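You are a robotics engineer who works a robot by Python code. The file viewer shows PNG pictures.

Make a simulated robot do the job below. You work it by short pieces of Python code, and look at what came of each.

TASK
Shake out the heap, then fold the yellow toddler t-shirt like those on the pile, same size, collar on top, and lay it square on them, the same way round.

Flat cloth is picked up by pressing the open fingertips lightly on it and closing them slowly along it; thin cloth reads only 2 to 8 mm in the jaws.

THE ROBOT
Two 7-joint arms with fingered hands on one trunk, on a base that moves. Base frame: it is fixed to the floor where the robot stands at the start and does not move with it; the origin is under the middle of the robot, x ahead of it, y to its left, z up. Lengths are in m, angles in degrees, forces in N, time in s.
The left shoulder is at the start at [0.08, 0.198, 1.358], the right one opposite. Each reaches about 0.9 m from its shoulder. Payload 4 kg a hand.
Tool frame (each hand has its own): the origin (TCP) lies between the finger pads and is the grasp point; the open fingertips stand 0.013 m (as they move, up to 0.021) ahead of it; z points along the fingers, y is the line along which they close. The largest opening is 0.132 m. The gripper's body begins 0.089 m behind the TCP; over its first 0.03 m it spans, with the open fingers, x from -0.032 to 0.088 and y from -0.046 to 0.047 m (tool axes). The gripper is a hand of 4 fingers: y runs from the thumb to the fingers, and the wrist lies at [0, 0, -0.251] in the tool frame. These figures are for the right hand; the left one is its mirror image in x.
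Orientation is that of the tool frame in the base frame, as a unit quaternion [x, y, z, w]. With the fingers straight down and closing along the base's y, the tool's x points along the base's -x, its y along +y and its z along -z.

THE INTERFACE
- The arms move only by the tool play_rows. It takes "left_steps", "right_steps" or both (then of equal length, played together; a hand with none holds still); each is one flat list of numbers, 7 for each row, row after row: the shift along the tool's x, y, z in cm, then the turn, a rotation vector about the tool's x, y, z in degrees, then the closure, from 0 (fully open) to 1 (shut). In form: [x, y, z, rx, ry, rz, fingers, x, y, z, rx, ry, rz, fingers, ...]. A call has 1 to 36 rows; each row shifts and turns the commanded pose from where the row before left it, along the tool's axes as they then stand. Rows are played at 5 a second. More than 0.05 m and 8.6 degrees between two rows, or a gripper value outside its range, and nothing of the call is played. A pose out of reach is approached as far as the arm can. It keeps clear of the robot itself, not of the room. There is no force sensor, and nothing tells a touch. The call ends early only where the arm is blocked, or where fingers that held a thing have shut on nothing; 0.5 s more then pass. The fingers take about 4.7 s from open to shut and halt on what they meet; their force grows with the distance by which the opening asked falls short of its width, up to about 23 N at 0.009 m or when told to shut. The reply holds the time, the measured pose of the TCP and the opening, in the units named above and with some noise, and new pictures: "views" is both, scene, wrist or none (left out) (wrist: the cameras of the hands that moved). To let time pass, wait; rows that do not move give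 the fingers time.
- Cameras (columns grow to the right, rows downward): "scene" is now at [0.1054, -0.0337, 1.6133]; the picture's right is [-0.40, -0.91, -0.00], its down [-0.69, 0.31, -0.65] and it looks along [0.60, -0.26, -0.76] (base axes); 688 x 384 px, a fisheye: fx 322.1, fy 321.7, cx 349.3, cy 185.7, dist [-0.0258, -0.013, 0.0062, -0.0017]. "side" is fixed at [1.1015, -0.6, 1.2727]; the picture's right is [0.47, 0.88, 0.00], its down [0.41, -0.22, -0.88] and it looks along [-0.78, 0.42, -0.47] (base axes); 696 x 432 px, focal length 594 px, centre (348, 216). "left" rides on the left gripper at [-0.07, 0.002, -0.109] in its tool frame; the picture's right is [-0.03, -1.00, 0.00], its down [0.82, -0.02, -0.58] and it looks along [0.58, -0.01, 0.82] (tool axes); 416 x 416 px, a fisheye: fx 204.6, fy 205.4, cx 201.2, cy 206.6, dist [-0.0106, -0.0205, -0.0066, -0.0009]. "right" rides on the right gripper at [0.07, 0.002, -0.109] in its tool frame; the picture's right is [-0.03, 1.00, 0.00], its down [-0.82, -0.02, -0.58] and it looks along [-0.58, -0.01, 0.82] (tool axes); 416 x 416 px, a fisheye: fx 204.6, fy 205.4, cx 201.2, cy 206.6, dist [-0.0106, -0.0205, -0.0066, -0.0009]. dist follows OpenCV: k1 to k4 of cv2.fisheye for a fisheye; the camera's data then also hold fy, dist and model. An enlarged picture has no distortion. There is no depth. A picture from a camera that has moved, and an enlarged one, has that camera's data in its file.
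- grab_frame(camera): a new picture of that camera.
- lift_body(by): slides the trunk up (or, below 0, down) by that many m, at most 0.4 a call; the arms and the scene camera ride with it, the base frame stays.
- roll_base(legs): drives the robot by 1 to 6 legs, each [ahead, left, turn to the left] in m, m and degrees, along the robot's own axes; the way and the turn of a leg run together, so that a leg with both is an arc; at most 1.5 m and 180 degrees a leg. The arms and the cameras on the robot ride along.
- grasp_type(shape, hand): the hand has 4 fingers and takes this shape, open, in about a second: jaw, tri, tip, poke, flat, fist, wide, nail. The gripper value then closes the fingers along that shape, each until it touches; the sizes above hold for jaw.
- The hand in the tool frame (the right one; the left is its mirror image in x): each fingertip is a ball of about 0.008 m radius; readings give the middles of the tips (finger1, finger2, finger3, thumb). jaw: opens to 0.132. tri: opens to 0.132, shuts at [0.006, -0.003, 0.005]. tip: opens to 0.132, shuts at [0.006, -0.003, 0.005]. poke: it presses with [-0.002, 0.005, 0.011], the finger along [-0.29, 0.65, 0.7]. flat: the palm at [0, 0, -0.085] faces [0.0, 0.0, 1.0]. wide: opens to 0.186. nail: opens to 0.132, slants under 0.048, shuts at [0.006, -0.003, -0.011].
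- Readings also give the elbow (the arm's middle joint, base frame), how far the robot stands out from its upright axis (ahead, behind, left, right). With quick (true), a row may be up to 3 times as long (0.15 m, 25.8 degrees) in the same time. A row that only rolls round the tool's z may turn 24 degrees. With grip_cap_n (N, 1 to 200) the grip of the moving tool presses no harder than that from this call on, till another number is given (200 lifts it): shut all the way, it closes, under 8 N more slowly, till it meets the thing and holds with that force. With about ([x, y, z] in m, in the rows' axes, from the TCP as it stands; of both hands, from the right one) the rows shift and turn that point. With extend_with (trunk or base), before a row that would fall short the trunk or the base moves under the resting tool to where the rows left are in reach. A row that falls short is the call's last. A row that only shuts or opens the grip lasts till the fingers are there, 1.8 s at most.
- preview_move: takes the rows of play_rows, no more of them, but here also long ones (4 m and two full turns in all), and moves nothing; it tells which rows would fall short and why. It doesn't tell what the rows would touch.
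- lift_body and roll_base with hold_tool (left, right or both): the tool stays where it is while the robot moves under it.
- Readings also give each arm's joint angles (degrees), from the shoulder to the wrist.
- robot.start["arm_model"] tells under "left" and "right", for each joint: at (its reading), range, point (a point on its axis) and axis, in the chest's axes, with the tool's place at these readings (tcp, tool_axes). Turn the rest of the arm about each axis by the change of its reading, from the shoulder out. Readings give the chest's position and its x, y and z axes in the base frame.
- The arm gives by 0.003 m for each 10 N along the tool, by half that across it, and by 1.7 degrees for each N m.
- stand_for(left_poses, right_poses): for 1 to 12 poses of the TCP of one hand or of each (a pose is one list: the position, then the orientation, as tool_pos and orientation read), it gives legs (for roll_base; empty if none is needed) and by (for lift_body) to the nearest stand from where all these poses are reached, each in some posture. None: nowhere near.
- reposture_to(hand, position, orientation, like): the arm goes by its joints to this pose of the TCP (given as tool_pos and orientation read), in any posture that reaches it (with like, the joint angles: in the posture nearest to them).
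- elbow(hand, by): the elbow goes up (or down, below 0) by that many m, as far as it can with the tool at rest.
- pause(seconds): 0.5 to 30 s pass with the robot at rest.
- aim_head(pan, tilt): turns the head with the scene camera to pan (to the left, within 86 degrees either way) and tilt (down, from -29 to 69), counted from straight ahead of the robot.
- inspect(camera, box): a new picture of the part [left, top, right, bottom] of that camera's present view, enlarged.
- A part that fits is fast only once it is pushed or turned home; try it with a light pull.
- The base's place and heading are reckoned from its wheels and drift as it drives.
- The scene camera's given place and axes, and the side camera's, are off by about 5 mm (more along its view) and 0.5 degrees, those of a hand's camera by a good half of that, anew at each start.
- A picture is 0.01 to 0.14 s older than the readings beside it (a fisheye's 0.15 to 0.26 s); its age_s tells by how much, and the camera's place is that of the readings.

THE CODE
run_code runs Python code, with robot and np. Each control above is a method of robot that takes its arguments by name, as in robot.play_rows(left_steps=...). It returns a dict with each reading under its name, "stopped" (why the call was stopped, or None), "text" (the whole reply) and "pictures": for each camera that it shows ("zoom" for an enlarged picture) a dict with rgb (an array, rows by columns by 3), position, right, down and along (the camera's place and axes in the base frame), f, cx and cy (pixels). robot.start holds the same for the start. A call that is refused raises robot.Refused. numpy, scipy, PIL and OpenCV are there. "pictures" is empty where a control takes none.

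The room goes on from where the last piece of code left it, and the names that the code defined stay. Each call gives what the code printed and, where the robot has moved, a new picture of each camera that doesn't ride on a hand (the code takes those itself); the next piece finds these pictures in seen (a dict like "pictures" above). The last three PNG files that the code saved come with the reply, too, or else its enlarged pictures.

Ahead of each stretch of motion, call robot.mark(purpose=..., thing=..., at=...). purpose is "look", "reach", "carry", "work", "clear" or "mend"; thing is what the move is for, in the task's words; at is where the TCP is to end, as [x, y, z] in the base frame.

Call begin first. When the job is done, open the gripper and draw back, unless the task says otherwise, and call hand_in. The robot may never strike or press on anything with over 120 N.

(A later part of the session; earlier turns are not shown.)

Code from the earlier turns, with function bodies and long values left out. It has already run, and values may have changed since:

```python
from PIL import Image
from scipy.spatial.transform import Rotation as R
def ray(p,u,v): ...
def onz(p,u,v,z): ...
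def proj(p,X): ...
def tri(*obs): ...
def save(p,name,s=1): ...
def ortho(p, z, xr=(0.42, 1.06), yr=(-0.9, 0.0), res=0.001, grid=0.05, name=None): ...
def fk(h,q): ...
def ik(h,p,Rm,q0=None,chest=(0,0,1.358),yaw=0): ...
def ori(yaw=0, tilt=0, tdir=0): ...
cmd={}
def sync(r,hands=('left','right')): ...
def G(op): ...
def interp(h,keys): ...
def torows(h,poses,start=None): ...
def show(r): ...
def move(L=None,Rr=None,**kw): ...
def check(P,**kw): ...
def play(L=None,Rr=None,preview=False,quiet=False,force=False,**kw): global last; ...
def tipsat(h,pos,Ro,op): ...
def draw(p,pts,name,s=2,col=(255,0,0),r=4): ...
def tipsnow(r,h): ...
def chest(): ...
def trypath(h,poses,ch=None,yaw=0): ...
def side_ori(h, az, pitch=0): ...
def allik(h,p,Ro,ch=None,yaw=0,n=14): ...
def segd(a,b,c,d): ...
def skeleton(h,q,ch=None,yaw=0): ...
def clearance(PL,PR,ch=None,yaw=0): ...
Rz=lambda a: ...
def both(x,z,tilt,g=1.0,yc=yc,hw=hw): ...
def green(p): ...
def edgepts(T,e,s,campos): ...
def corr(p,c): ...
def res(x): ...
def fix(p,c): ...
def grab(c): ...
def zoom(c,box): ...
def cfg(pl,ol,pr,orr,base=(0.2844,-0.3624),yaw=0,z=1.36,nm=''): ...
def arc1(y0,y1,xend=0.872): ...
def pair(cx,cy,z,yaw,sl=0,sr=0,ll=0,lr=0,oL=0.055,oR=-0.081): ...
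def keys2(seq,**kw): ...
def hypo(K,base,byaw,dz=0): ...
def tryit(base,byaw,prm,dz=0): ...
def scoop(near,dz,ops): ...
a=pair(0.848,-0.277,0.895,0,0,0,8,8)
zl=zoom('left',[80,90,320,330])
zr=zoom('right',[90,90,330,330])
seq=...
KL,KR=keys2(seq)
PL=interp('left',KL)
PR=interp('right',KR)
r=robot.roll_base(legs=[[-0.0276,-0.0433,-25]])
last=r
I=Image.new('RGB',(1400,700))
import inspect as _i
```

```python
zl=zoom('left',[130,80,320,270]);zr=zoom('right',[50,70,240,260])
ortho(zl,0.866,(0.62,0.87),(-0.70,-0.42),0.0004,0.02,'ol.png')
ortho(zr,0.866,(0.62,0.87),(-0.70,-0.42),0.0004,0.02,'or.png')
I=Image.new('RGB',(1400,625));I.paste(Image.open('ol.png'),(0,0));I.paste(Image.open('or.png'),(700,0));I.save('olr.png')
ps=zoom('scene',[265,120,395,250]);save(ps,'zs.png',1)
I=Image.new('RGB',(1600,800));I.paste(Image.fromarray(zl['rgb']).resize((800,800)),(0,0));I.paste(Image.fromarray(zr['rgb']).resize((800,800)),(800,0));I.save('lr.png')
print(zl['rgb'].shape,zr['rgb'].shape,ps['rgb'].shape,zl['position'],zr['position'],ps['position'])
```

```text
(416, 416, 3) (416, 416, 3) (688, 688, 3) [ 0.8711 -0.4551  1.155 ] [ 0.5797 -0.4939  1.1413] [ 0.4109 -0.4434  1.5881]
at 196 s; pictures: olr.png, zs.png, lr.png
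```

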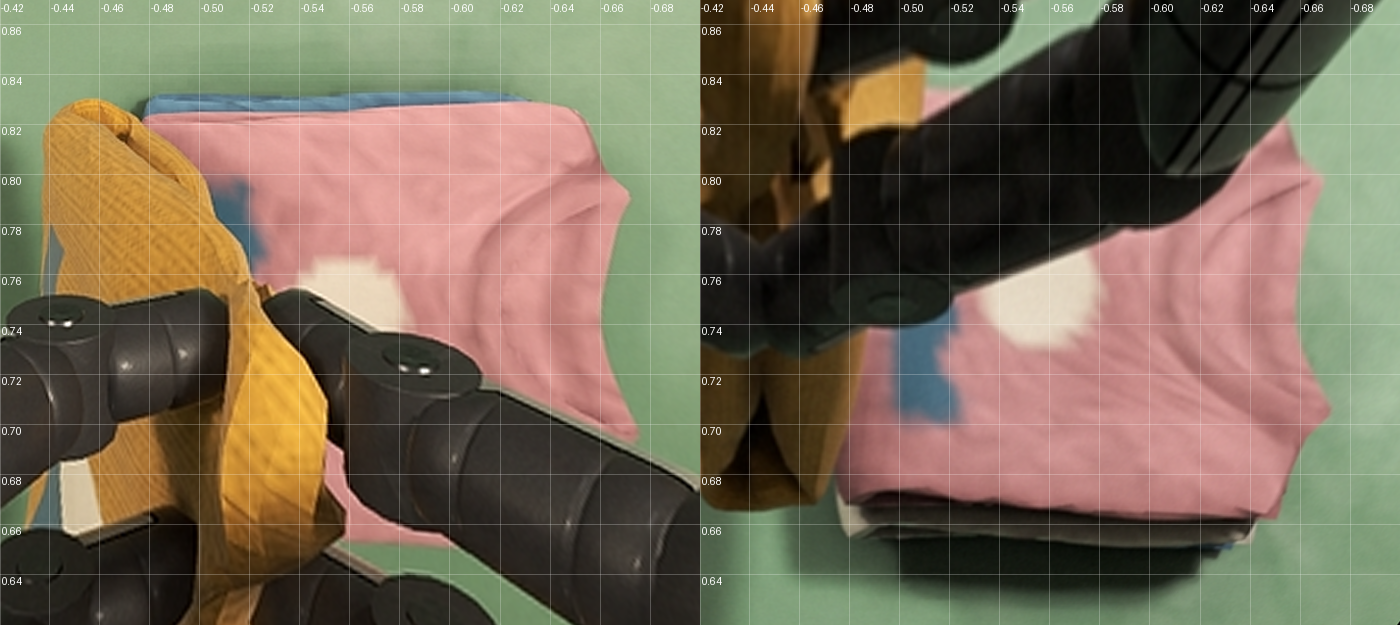

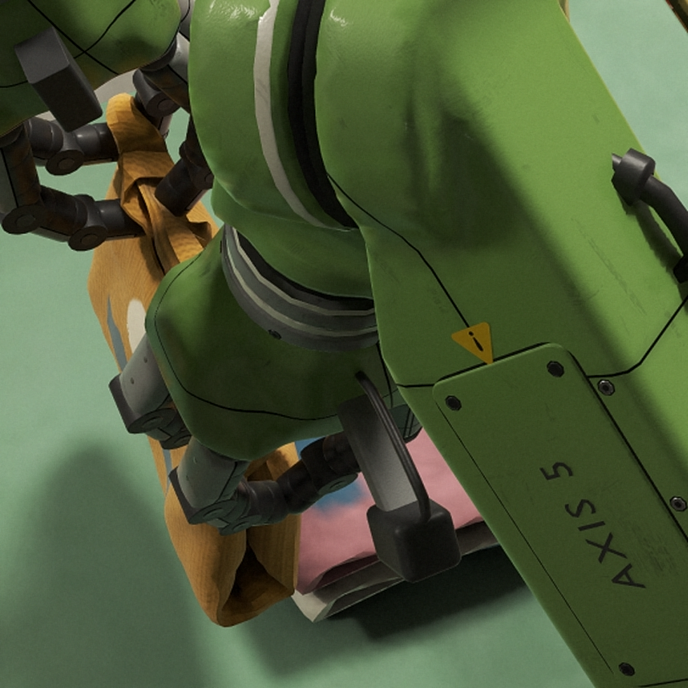

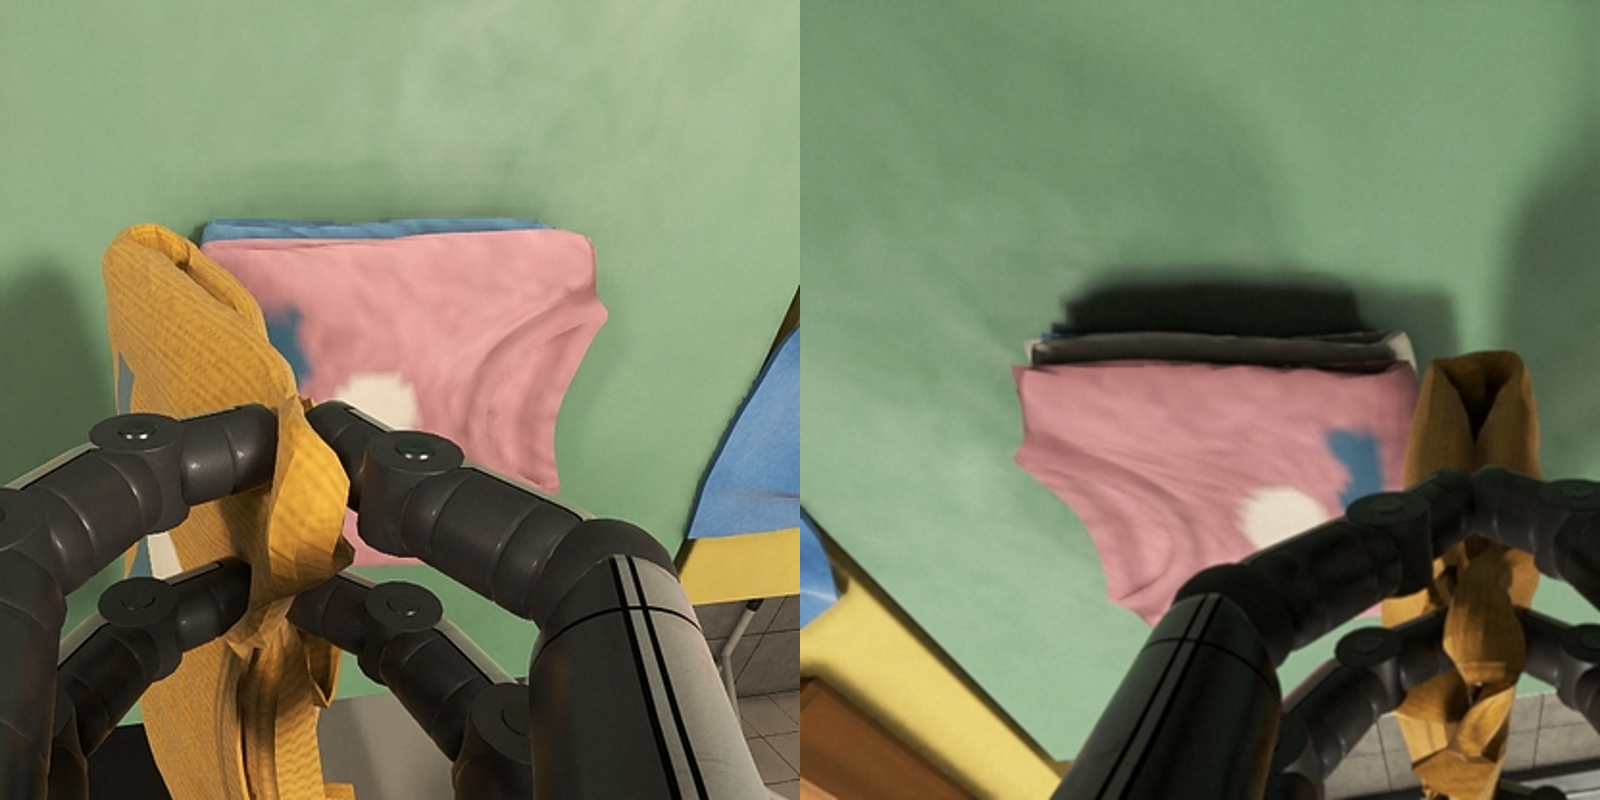

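```python
YAW=-24.6
for ll,lr,sr in((0,12,8),(6,14,8),(8,16,6),(6,15,5)):
    seq=[(4,(0.745,-0.512,1.018,-90,0,8,-10,10),1),(8,(0.745,-0.560,0.988,-90,0,8,-6,11),1),(12,(0.745,-0.597,0.945,-90,0,sr,ll*0.3-1,(11+lr)/2),1),(16,(0.745,-0.615,0.905,-90,0,sr,ll,lr),1),(18,(0.745,-0.619,0.892,-90,0,sr,ll,lr),1),(24,(0.745,-0.645,0.892,-90,0,sr,ll*.5,lr*.7),1),(30,(0.745,-0.66,0.95,-90,2,sr+2,-5,lr*.6),1)]
    KL,KR=keys2(seq);PL=interp('left',KL);PR=interp('right',KR)
    print(ll,lr,sr,check({'left':PL,'right':PR})[1].split('\n')[0]);clearance(PL,PR,yaw=YAW)
```

```text
0 12 8 every row is in reach
ik err 0.0 0.0 q [-24.  14.  48.  45. 137. 131. -88.] [-11. -32.  65.  84. 137. 138.  26.] clear [0.03 0.03 0.04 0.04 0.04 0.04 0.04 0.04 0.04 0.04 0.04 0.04 0.04 0.04
 0.04 0.04 0.04 0.04 0.04 0.04 0.04 0.04 0.04 0.03 0.04 0.04 0.04 0.05
 0.05 0.05]
6 14 8 every row is in reach
ik err 0.0 0.0 q [-24.  14.  47.  45. 137. 132. -88.] [-10. -32.  65.  83. 138. 139.  26.] clear [0.03 0.03 0.04 0.04 0.04 0.04 0.04 0.04 0.04 0.04 0.04 0.04 0.04 0.03
 0.03 0.03 0.03 0.03 0.03 0.03 0.03 0.03 0.03 0.03 0.04 0.04 0.04 0.05
 0.05 0.05]
8 16 6 every row is in reach
ik err 0.0 0.0 q [-24.  15.  47.  46. 137. 132. -88.] [ -9. -31.  67.  80. 137. 142.  23.] clear [0.03 0.03 0.04 0.04 0.04 0.04 0.04 0.04 0.04 0.04 0.04 0.03 0.03 0.03
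 0.03 0.03 0.03 0.03 0.03 0.03 0.03 0.03 0.03 0.03 0.03 0.04 0.04 0.04
 0.04 0.05]
6 15 5 every row is in reach
ik err 0.0 0.0 q [-24.  14.  47.  45. 137. 132. -88.] [-10. -31.  67.  78. 135. 143.  23.] clear [0.03 0.03 0.04 0.04 0.04 0.04 0.04 0.04 0.04 0.04 0.03 0.03 0.03 0.03
 0.03 0.03 0.03 0.03 0.03 0.02 0.02 0.02 0.02 0.02 0.03 0.03 0.04 0.04
 0.04 0.04]
at 196 s; pictures: scene, side
```

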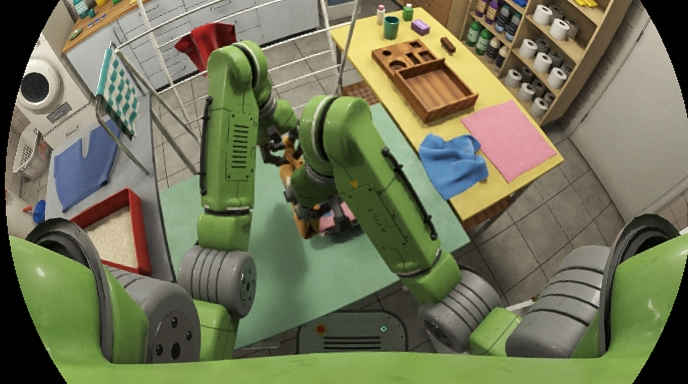

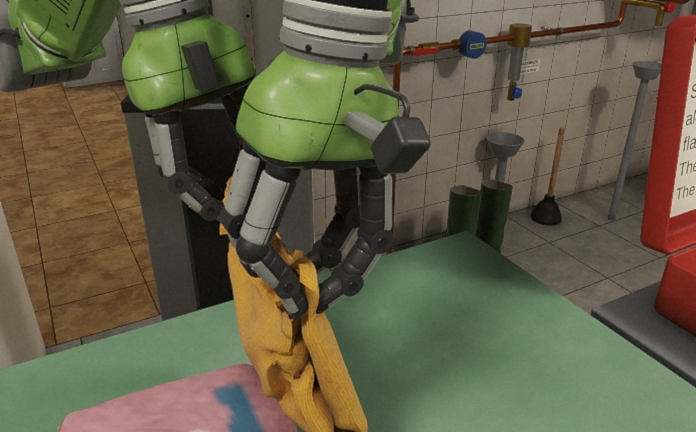

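```python
robot.mark(purpose='carry',thing='folded yellow t-shirt onto the pile',at=[0.80,-0.612,0.906])
seq=[(4,(0.745,-0.512,1.018,-90,0,8,-10,10),1),(8,(0.745,-0.558,0.988,-90,0,8,-5,11),1),(12,(0.745,-0.594,0.945,-90,0,7,2,13),1),(16,(0.745,-0.611,0.906,-90,0,6,8,14),1)]
KL,KR=keys2(seq);r=move(KL,KR)
save(zoom('side',[0,200,400,432]),'s.png',1.8)
zl=zoom('left',[40,70,320,350]);zr=zoom('right',[90,70,370,350])
I=Image.new('RGB',(1600,800));I.paste(Image.fromarray(zl['rgb']).resize((800,800)),(0,0));I.paste(Image.fromarray(zr['rgb']).resize((800,800)),(800,0));I.save('lr.png')
ps=zoom('scene',[275,130,405,260]);ortho(ps,0.885,(0.62,0.87),(-0.70,-0.42),0.0004,0.02,'o1.png')
```

```text
t 200.2 stopped None
left [ 0.7999 -0.6115  0.9064] err [-0.1 -0.5  0.4] ang 0.3 open 0.0104 tip low z [0.8972 0.8964 0.8947 0.8945] q [-25.4, 12.6, 47.0, 40.2, 125.3, 134.0, -90.8] elbow [0.602, -0.409, 1.14]
right [ 0.6649 -0.6109  0.9059] err [ 0.9  0.1 -0.1] ang 0.2 open 0.0 tip low z [0.8923 0.8996 0.8951 0.8904] q [-15.1, -31.2, 63.2, 75.8, 147.6, 130.7, 36.5] elbow [0.341, -0.62, 1.091]
chest [0.3202, -0.4036, 1.3573]
at 200 s; pictures: scene, side, s.png, lr.png, o1.png
```

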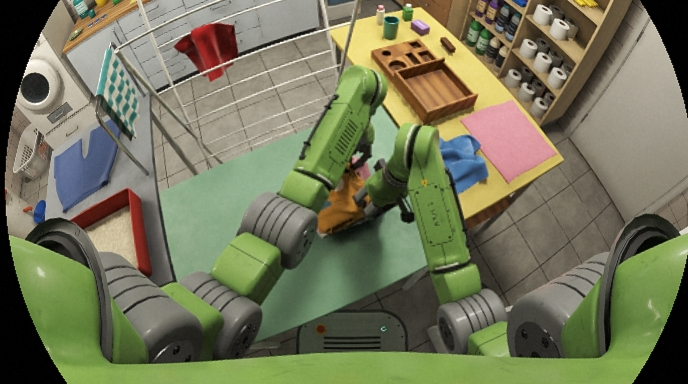

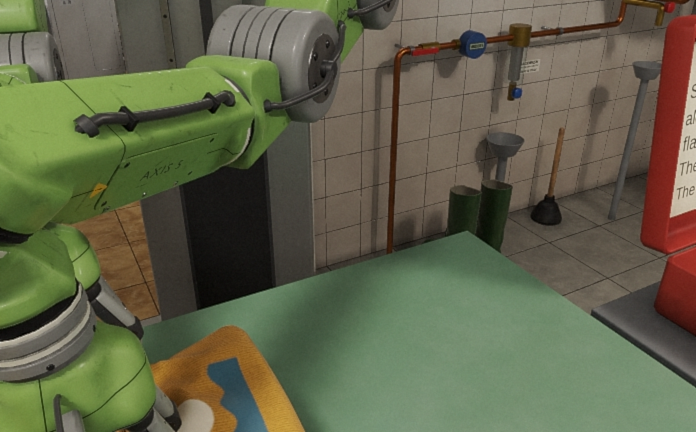

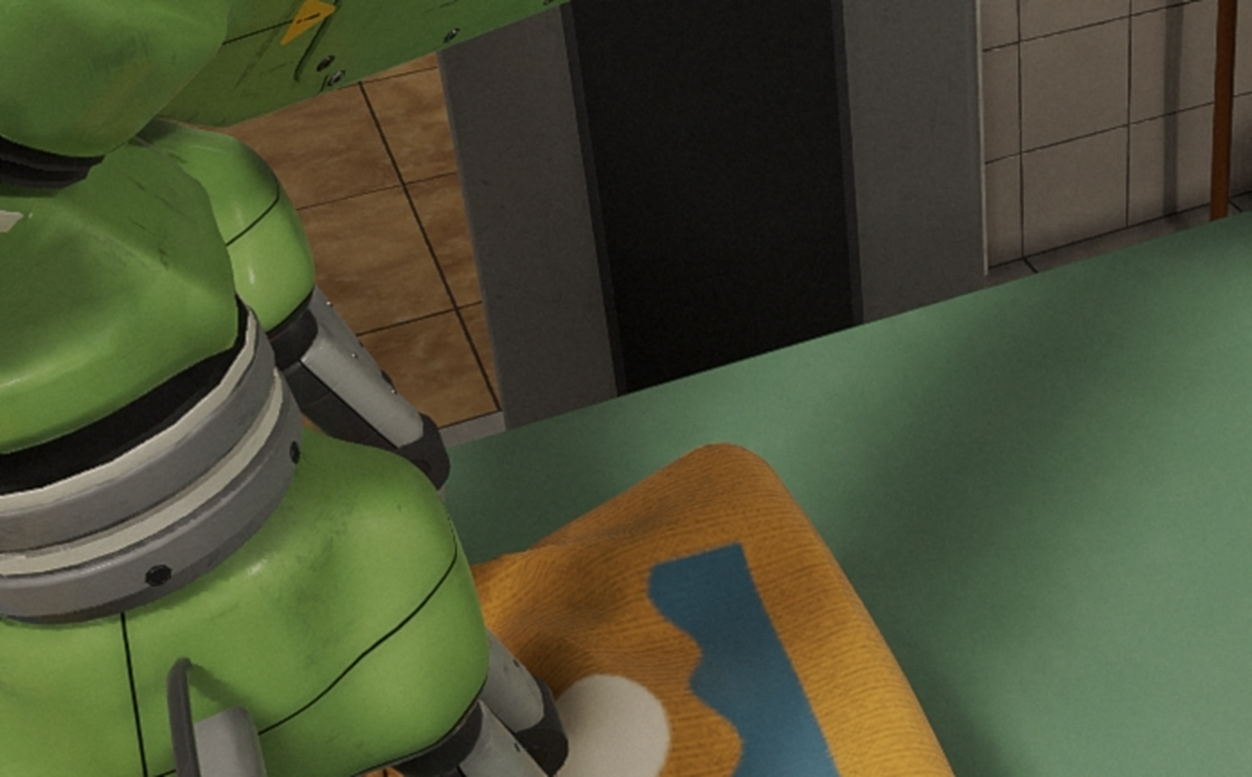

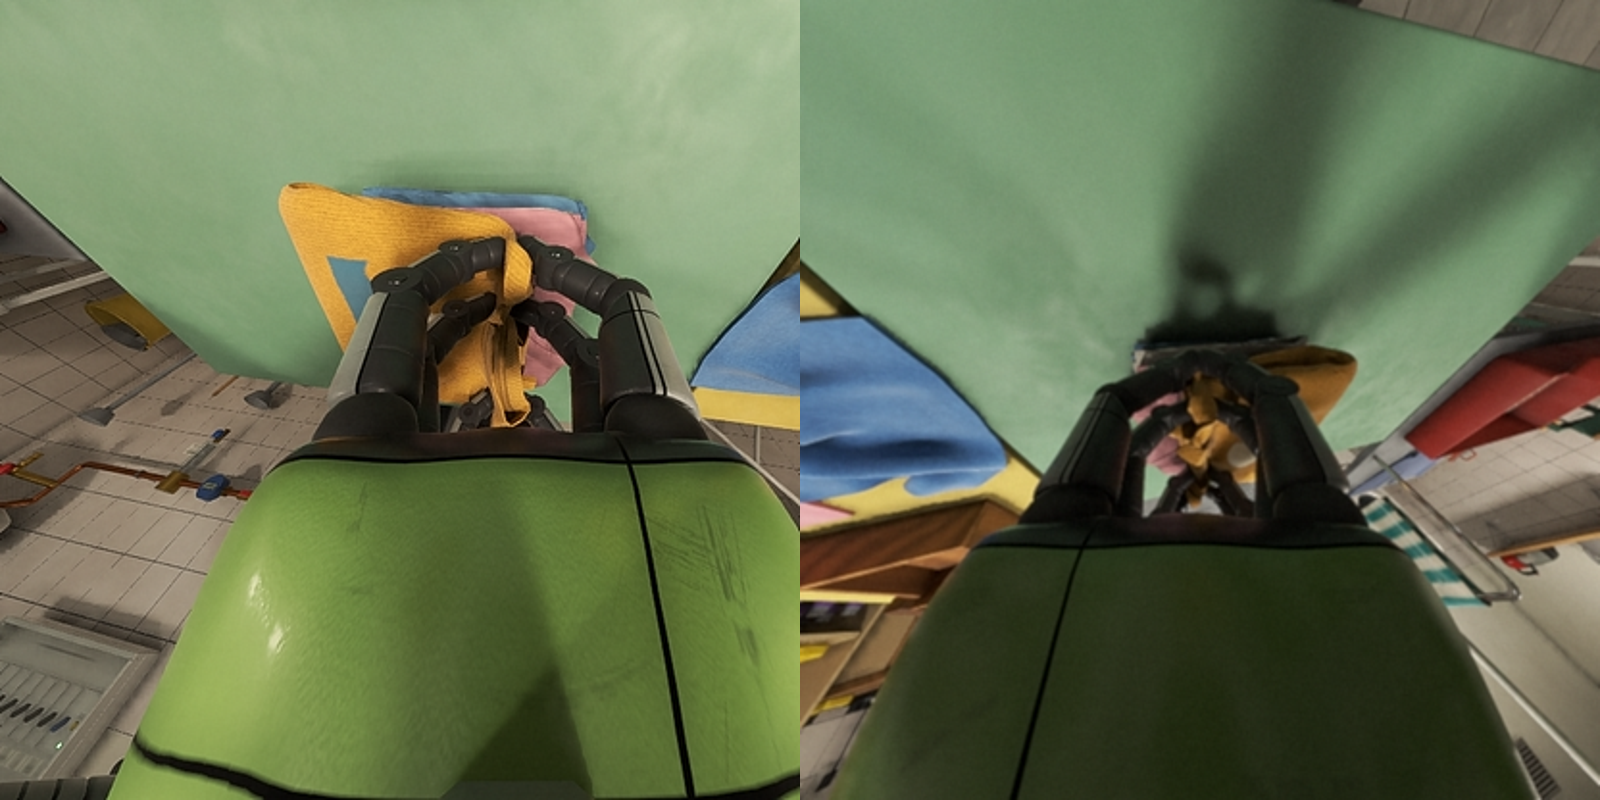

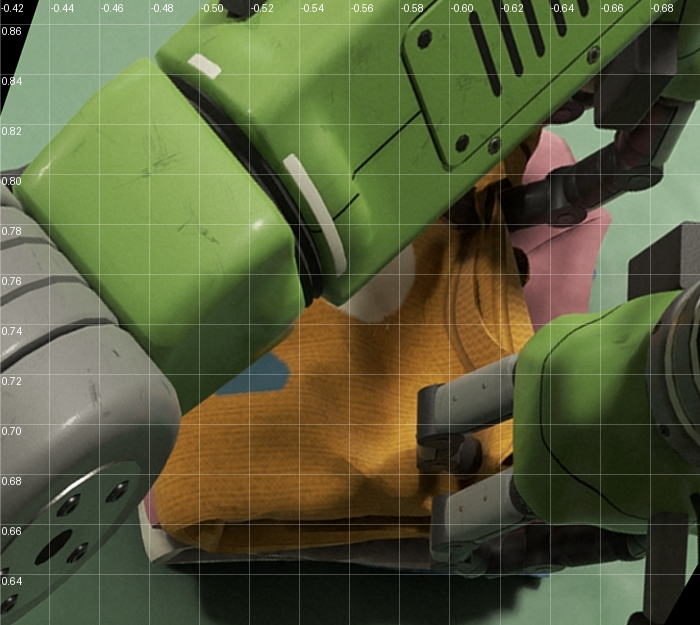

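```python
pl=grab('left');pr=grab('right');pd=grab('side')
ortho(pl,0.893,(0.62,0.87),(-0.70,-0.42),0.0004,0.02,'ol.png')
ortho(pr,0.893,(0.62,0.87),(-0.70,-0.42),0.0004,0.02,'or.png')
I=Image.new('RGB',(1400,625));I.paste(Image.open('ol.png'),(0,0));I.paste(Image.open('or.png'),(700,0));I.save('olr.png')
ortho(pd,0.90,(0.62,0.87),(-0.70,-0.42),0.0004,0.02,'ol.png')
ortho(ps,0.90,(0.62,0.87),(-0.70,-0.42),0.0004,0.02,'or.png')
I=Image.new('RGB',(1400,625));I.paste(Image.open('ol.png'),(0,0));I.paste(Image.open('or.png'),(700,0));I.save('ods.png')
I=Image.new('RGB',(1600,800));I.paste(Image.fromarray(zoom('left',[50,110,230,290])['rgb']).resize((800,800)),(0,0));I.paste(Image.fromarray(zoom('right',[170,110,350,290])['rgb']).resize((800,800)),(800,0));I.save('lr.png')
print(pl['position'],pr['position'])
```

```text
[ 0.8717 -0.6233  1.018 ] [ 0.5847 -0.632   1.0038]
at 200 s; pictures: or.png, ods.png, lr.png
```

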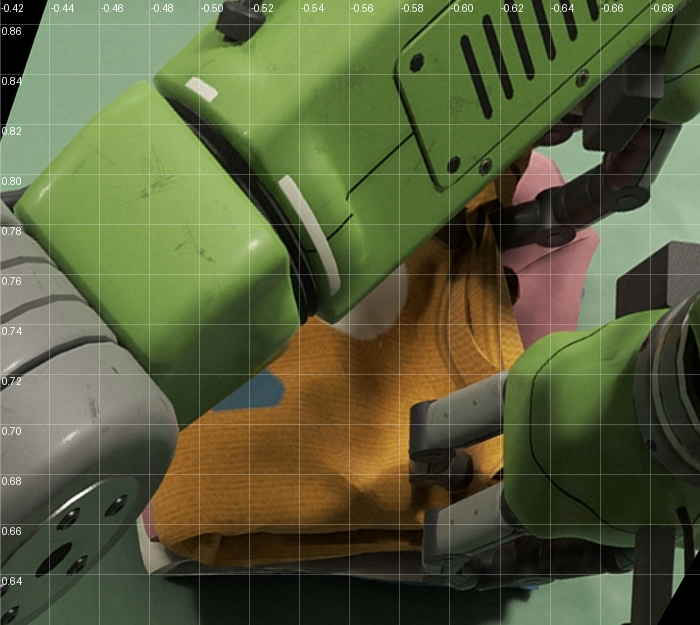

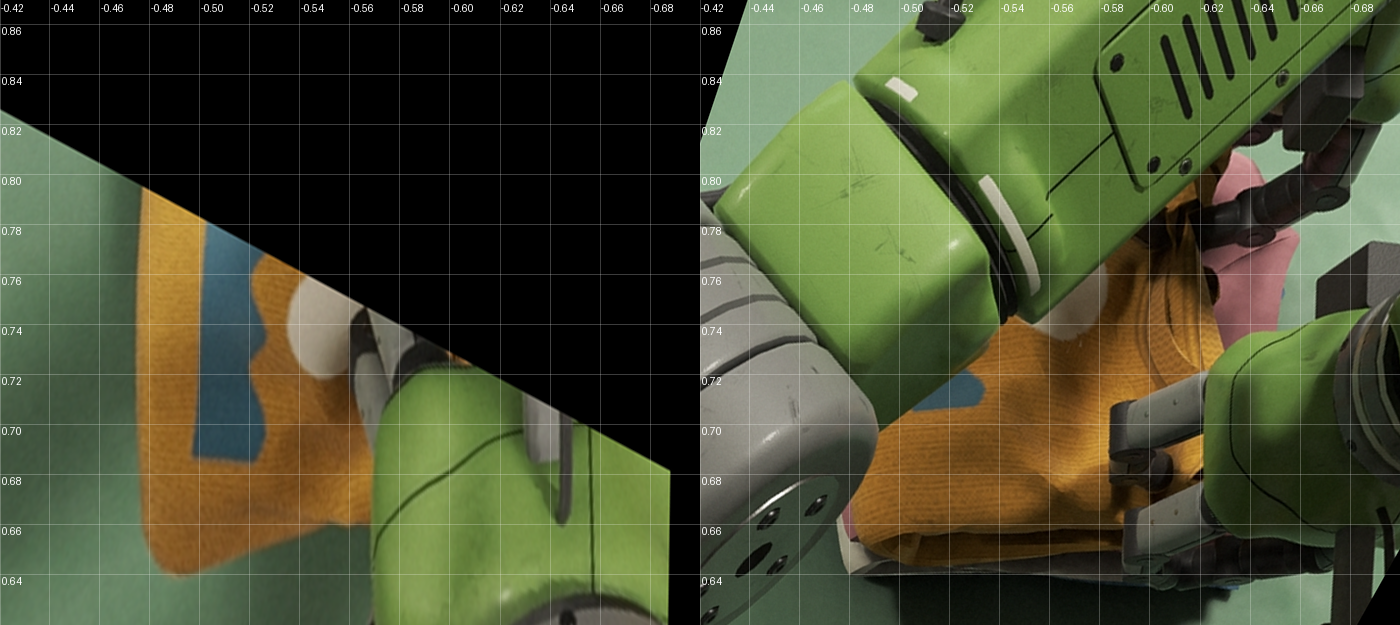

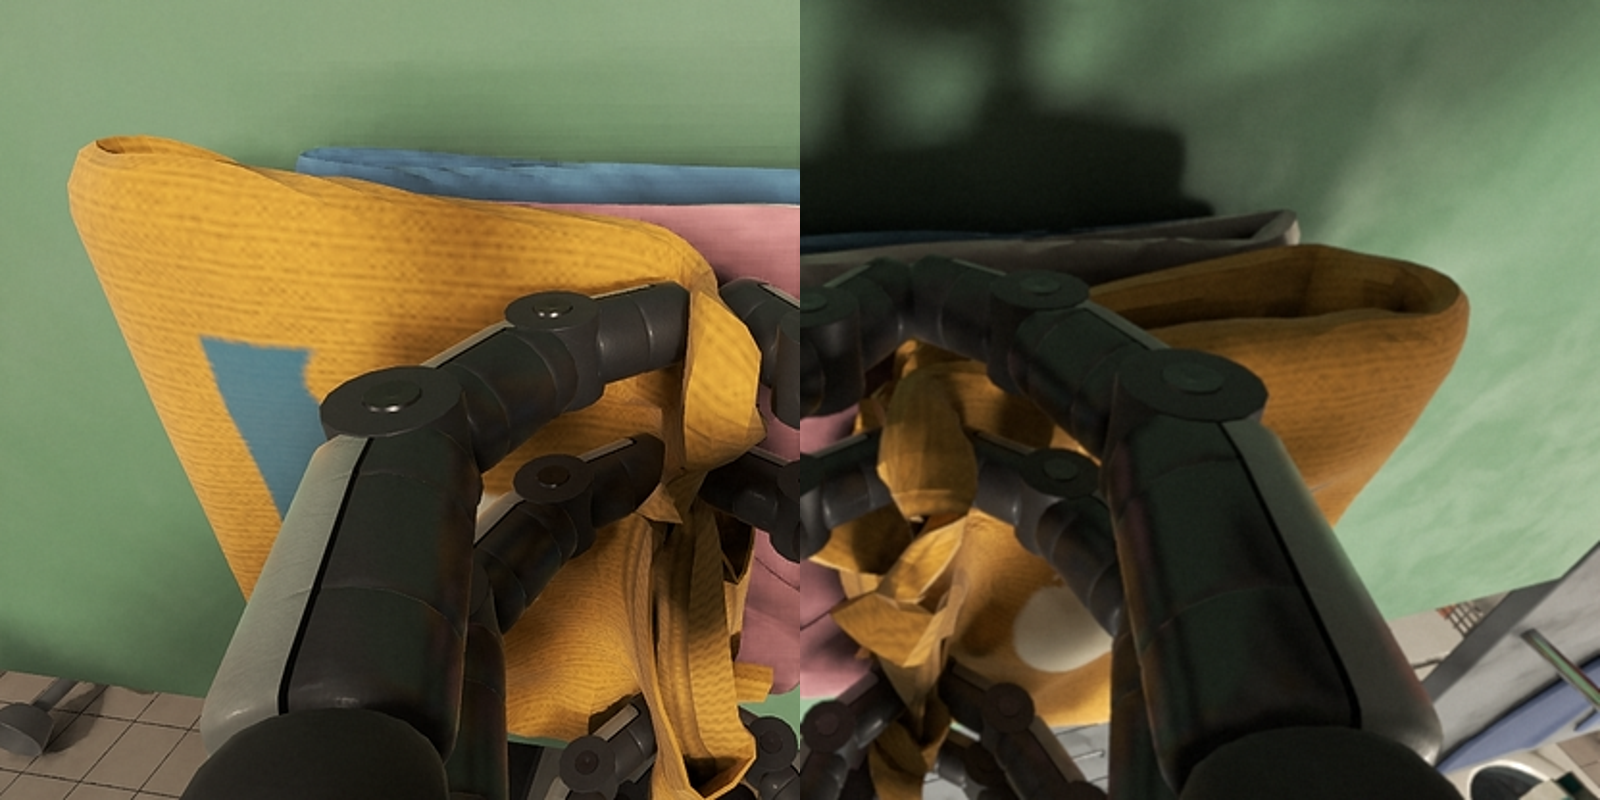

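View olr.png

```text
The path olr.png is not an absolute path, it should start with `/`. Maybe you meant /olr.png?
```

```python
Image.open('olr.png').save('olr2.png')
```

```text
at 200 s; pictures: olr2.png
```

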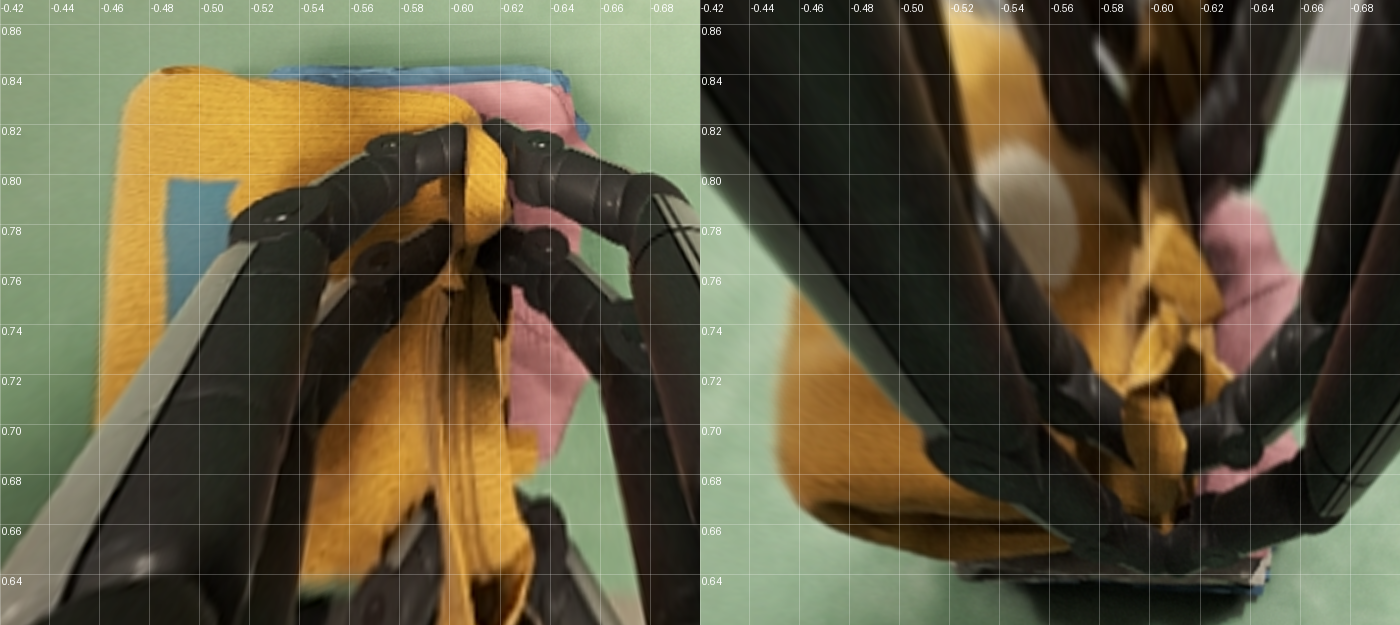

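```python
robot.mark(purpose='carry',thing='folded yellow t-shirt onto the pile',at=[0.799,-0.614,0.890])
a=pair(0.744,-0.614,0.890,-90,0,5,10,14)
a[2][2]=0.8875
r=move([(4,a[0],a[1],1.0)],[(4,a[2],a[3],1.0)])
print(tipsnow(last,'left'),tipsnow(last,'right'))
I=Image.new('RGB',(1600,800));I.paste(Image.fromarray(zoom('left',[110,110,300,300])['rgb']).resize((800,800)),(0,0));I.paste(Image.fromarray(zoom('right',[110,110,300,300])['rgb']).resize((800,800)),(800,0));I.save('lr.png')
save(zoom('scene',[310,150,410,250]),'zs.png',1.2)
```

```text
t 201.5 stopped None
left [ 0.7995 -0.614   0.8987] err [0.5 0.  8.7] ang 0.4 open 0.0105 tip low z [0.8899 0.8896 0.8867 0.8867] q [-26.3, 16.6, 43.1, 37.5, 125.0, 132.2, -88.6] elbow [0.606, -0.419, 1.143]
right [ 0.6647 -0.6122  0.8954] err [1.7 1.8 7.9] ang 1.3 open 0.0 tip low z [0.8816 0.8896 0.8847 0.8797] q [-14.4, -30.0, 60.9, 75.2, 149.6, 128.1, 36.9] elbow [0.342, -0.621, 1.087]
chest [0.3164, -0.4008, 1.3577]
[[ 0.8177 -0.6069  0.8979]
 [ 0.7814 -0.6016  0.8976]
 [ 0.7816 -0.6197  0.8947]
 [ 0.8185 -0.6214  0.8947]] [[ 0.6481 -0.6057  0.8896]
 [ 0.6829 -0.5998  0.8976]
 [ 0.6826 -0.6171  0.8927]
 [ 0.6475 -0.6142  0.8877]]
at 202 s; pictures: scene, side, lr.png, zs.png
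```

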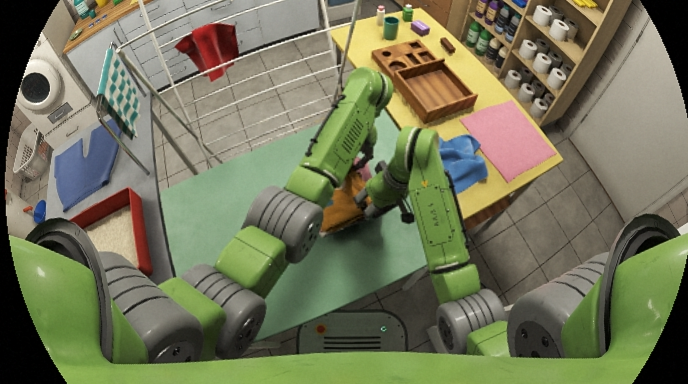

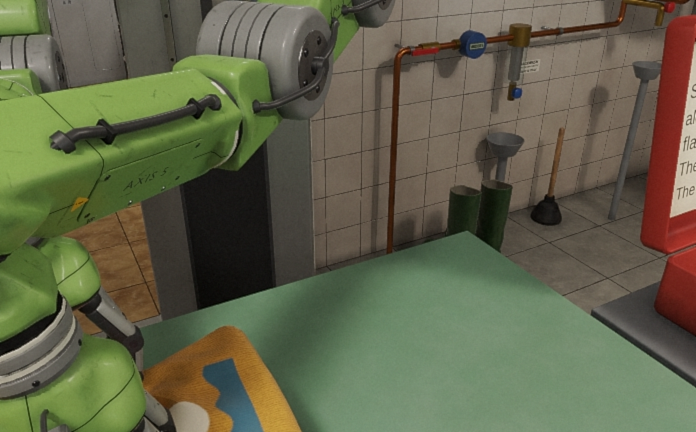

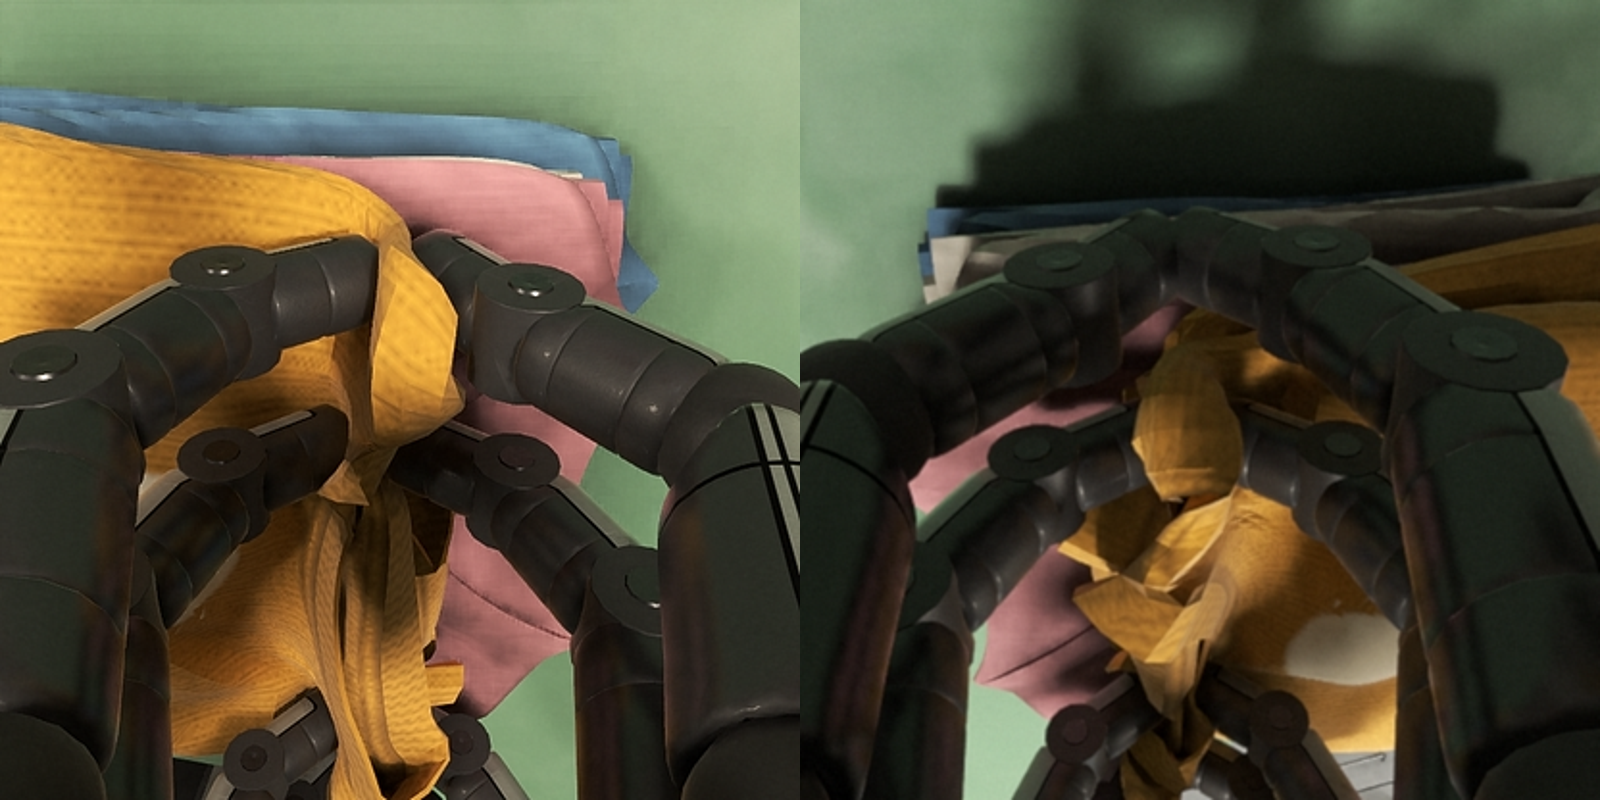

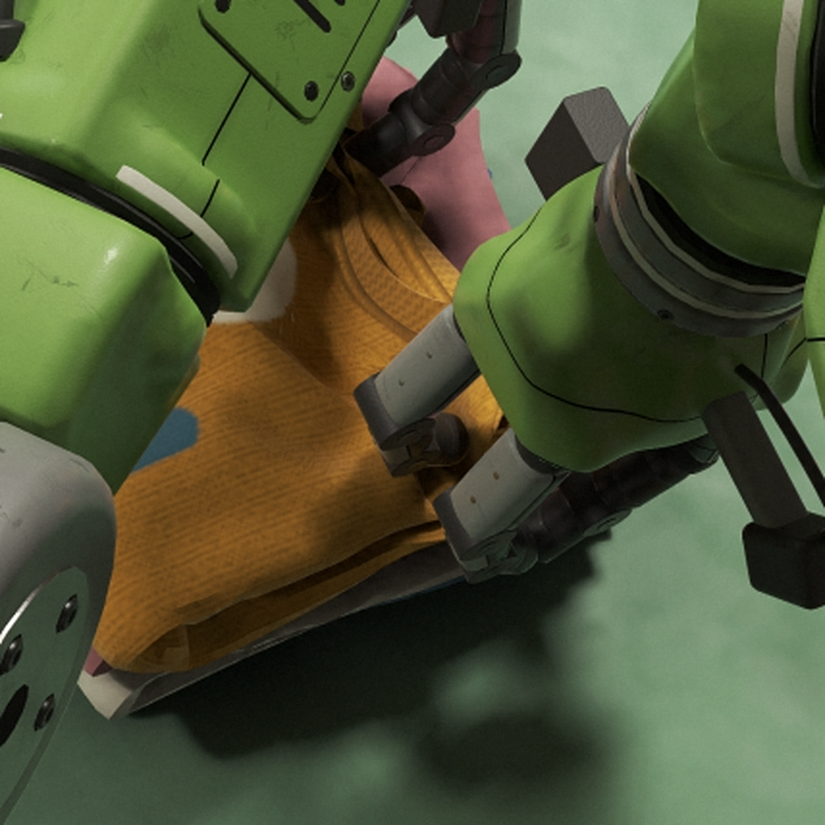

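```python
robot.mark(purpose='clear',thing='folded yellow t-shirt on the pile',at=[0.799,-0.631,0.896])
def unscoop(near,dz,ops,s,sp,th0):
    P=[]
    for op in ops:
        d=max(op,0.004)+0.016;th=min(np.degrees(np.arcsin(dz/d)),th0)
        o=R.from_euler('z',-90,degrees=True)*R.from_euler('x',-s*sp,degrees=True)*ori(90,th,180);a=max(op,0.002)/2+0.008
        P.append((np.array(near)-o.apply([0,a,0.005]),o,G(op)))
    return P
ops=[0,0.005,0.010,0.014,0.018,0.022,0.026,0.030,0.034,0.038,0.040]
PL=unscoop([0.799,-0.6045,0.8935],0.0062,ops,1,0,12);PR=unscoop([0.6635,-0.603,0.8915],0.0062,ops,-1,5,14)
print([p[0].round(4).tolist() for p in PL[::2]],[p[0].round(4).tolist() for p in PR[::2]])
r=play(PL,PR)
print(tipsnow(last,'left'),tipsnow(last,'right'))
I=Image.new('RGB',(1600,800));I.paste(Image.fromarray(zoom('left',[110,110,300,300])['rgb']).resize((800,800)),(0,0));I.paste(Image.fromarray(zoom('right',[110,110,300,300])['rgb']).resize((800,800)),(800,0));I.save('lr.png')
save(zoom('scene',[310,150,410,250]),'zs.png',1.2)
```

```text
[[0.799, -0.6143, 0.8965], [0.799, -0.6183, 0.8957], [0.799, -0.6221, 0.8953], [0.799, -0.626, 0.8953], [0.799, -0.6299, 0.8954], [0.799, -0.6329, 0.8954]] [[0.6633, -0.6129, 0.8942], [0.6633, -0.6168, 0.8932], [0.6633, -0.6206, 0.8933], [0.6633, -0.6245, 0.8933], [0.6633, -0.6284, 0.8934], [0.6633, -0.6314, 0.8934]]
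t 204.2 stopped None
left [ 0.7994 -0.6338  0.8988] err [ 0.4    -0.9186  3.4307] ang 0.4 open 0.0399 tip low z [0.8891 0.8889 0.8824 0.8816] q [-26.8, 17.8, 41.1, 39.1, 128.7, 129.8, -86.2] elbow [0.607, -0.423, 1.142]
right [ 0.6647 -0.631   0.8965] err [1.3629 0.3814 3.1379] ang 0.6 open 0.0413 tip low z [0.8851 0.8893 0.881  0.878 ] q [-17.0, -31.0, 62.7, 75.5, 141.3, 128.6, 37.7] elbow [0.341, -0.619, 1.09]
chest [0.319, -0.4031, 1.3573]
[[ 0.8177 -0.6054  0.8971]
 [ 0.7816 -0.6026  0.8969]
 [ 0.7814 -0.6608  0.8904]
 [ 0.818  -0.6608  0.8896]] [[ 0.6466 -0.603   0.8931]
 [ 0.6823 -0.6001  0.8973]
 [ 0.6833 -0.6606  0.889 ]
 [ 0.6478 -0.6589  0.886 ]]
at 204 s; pictures: scene, side, lr.png, zs.png
```

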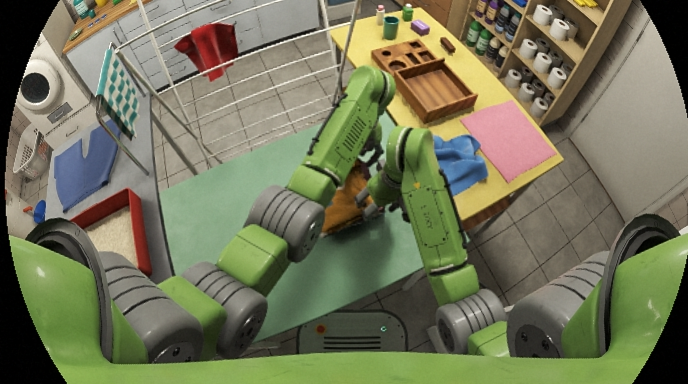

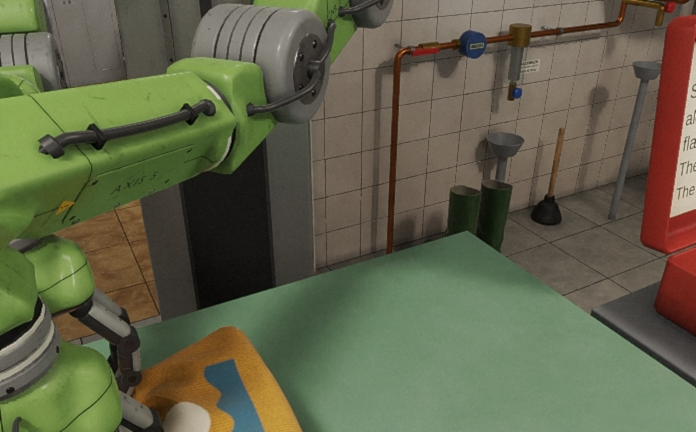

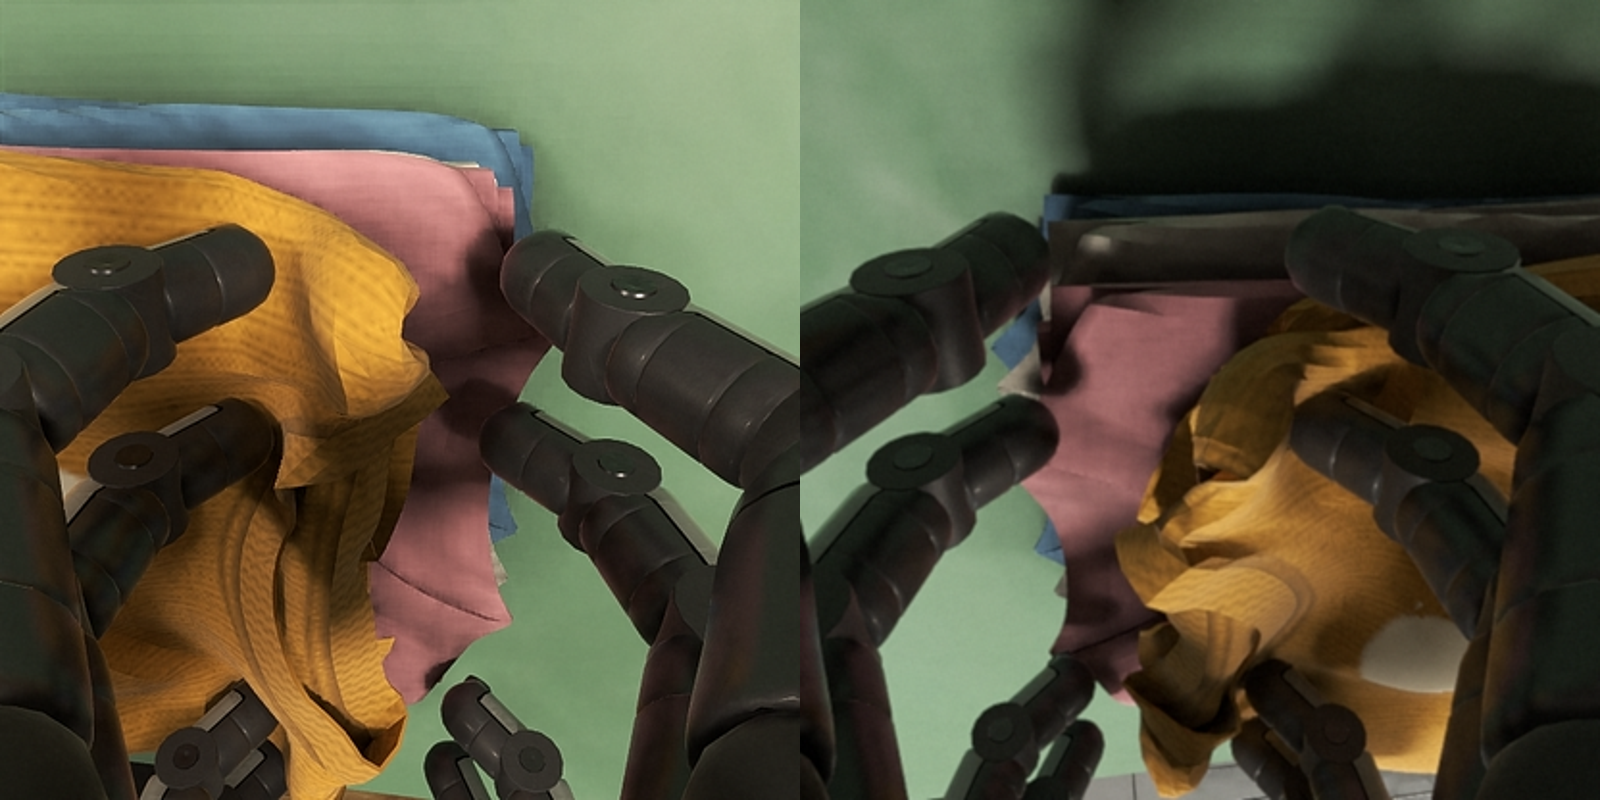

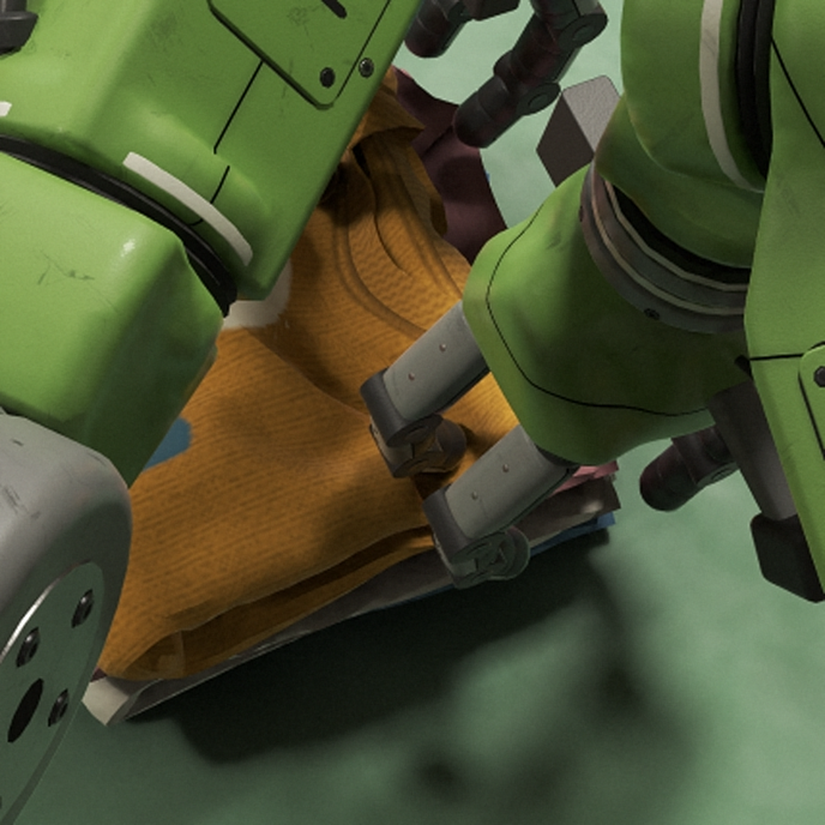

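```python
zl=zoom('left',[160,140,270,250]);zr=zoom('right',[150,160,260,270])
zl2=zoom('left',[160,200,270,310]);zr2=zoom('right',[150,210,260,320])
I=Image.new('RGB',(1400,1400))
for i,z in enumerate((zl,zr,zl2,zr2)): I.paste(Image.fromarray(z['rgb']).resize((700,700),Image.LANCZOS),((i%2)*700,(i//2)*700))
I.save('lr.png')
ps=zoom('scene',[315,150,405,240]);ortho(ps,0.90,(0.62,0.87),(-0.70,-0.42),0.0003,0.02,'o1.png')
pl=grab('left');pr=grab('right')
ortho(zoom('left',[120,120,300,300]),0.90,(0.64,0.86),(-0.69,-0.55),0.0003,0.02,'ol.png')
ortho(zoom('right',[120,120,300,300]),0.90,(0.64,0.86),(-0.69,-0.55),0.0003,0.02,'or.png')
A=Image.open('ol.png');B=Image.open('or.png');C=Image.open('o1.png')
I=Image.new('RGB',(A.width*2+C.width,C.height));I.paste(A,(0,33));I.paste(B,(A.width,33));I.paste(C,(2*A.width,0));I.save('olr.png')
Image.open('lr.png').save('lr.png')
print(pl['position'],pr['position'])
```

```text
[ 0.8709 -0.6438  1.011 ] [ 0.5852 -0.6389  0.9966]
at 204 s; pictures: or.png, olr.png, lr.png
```

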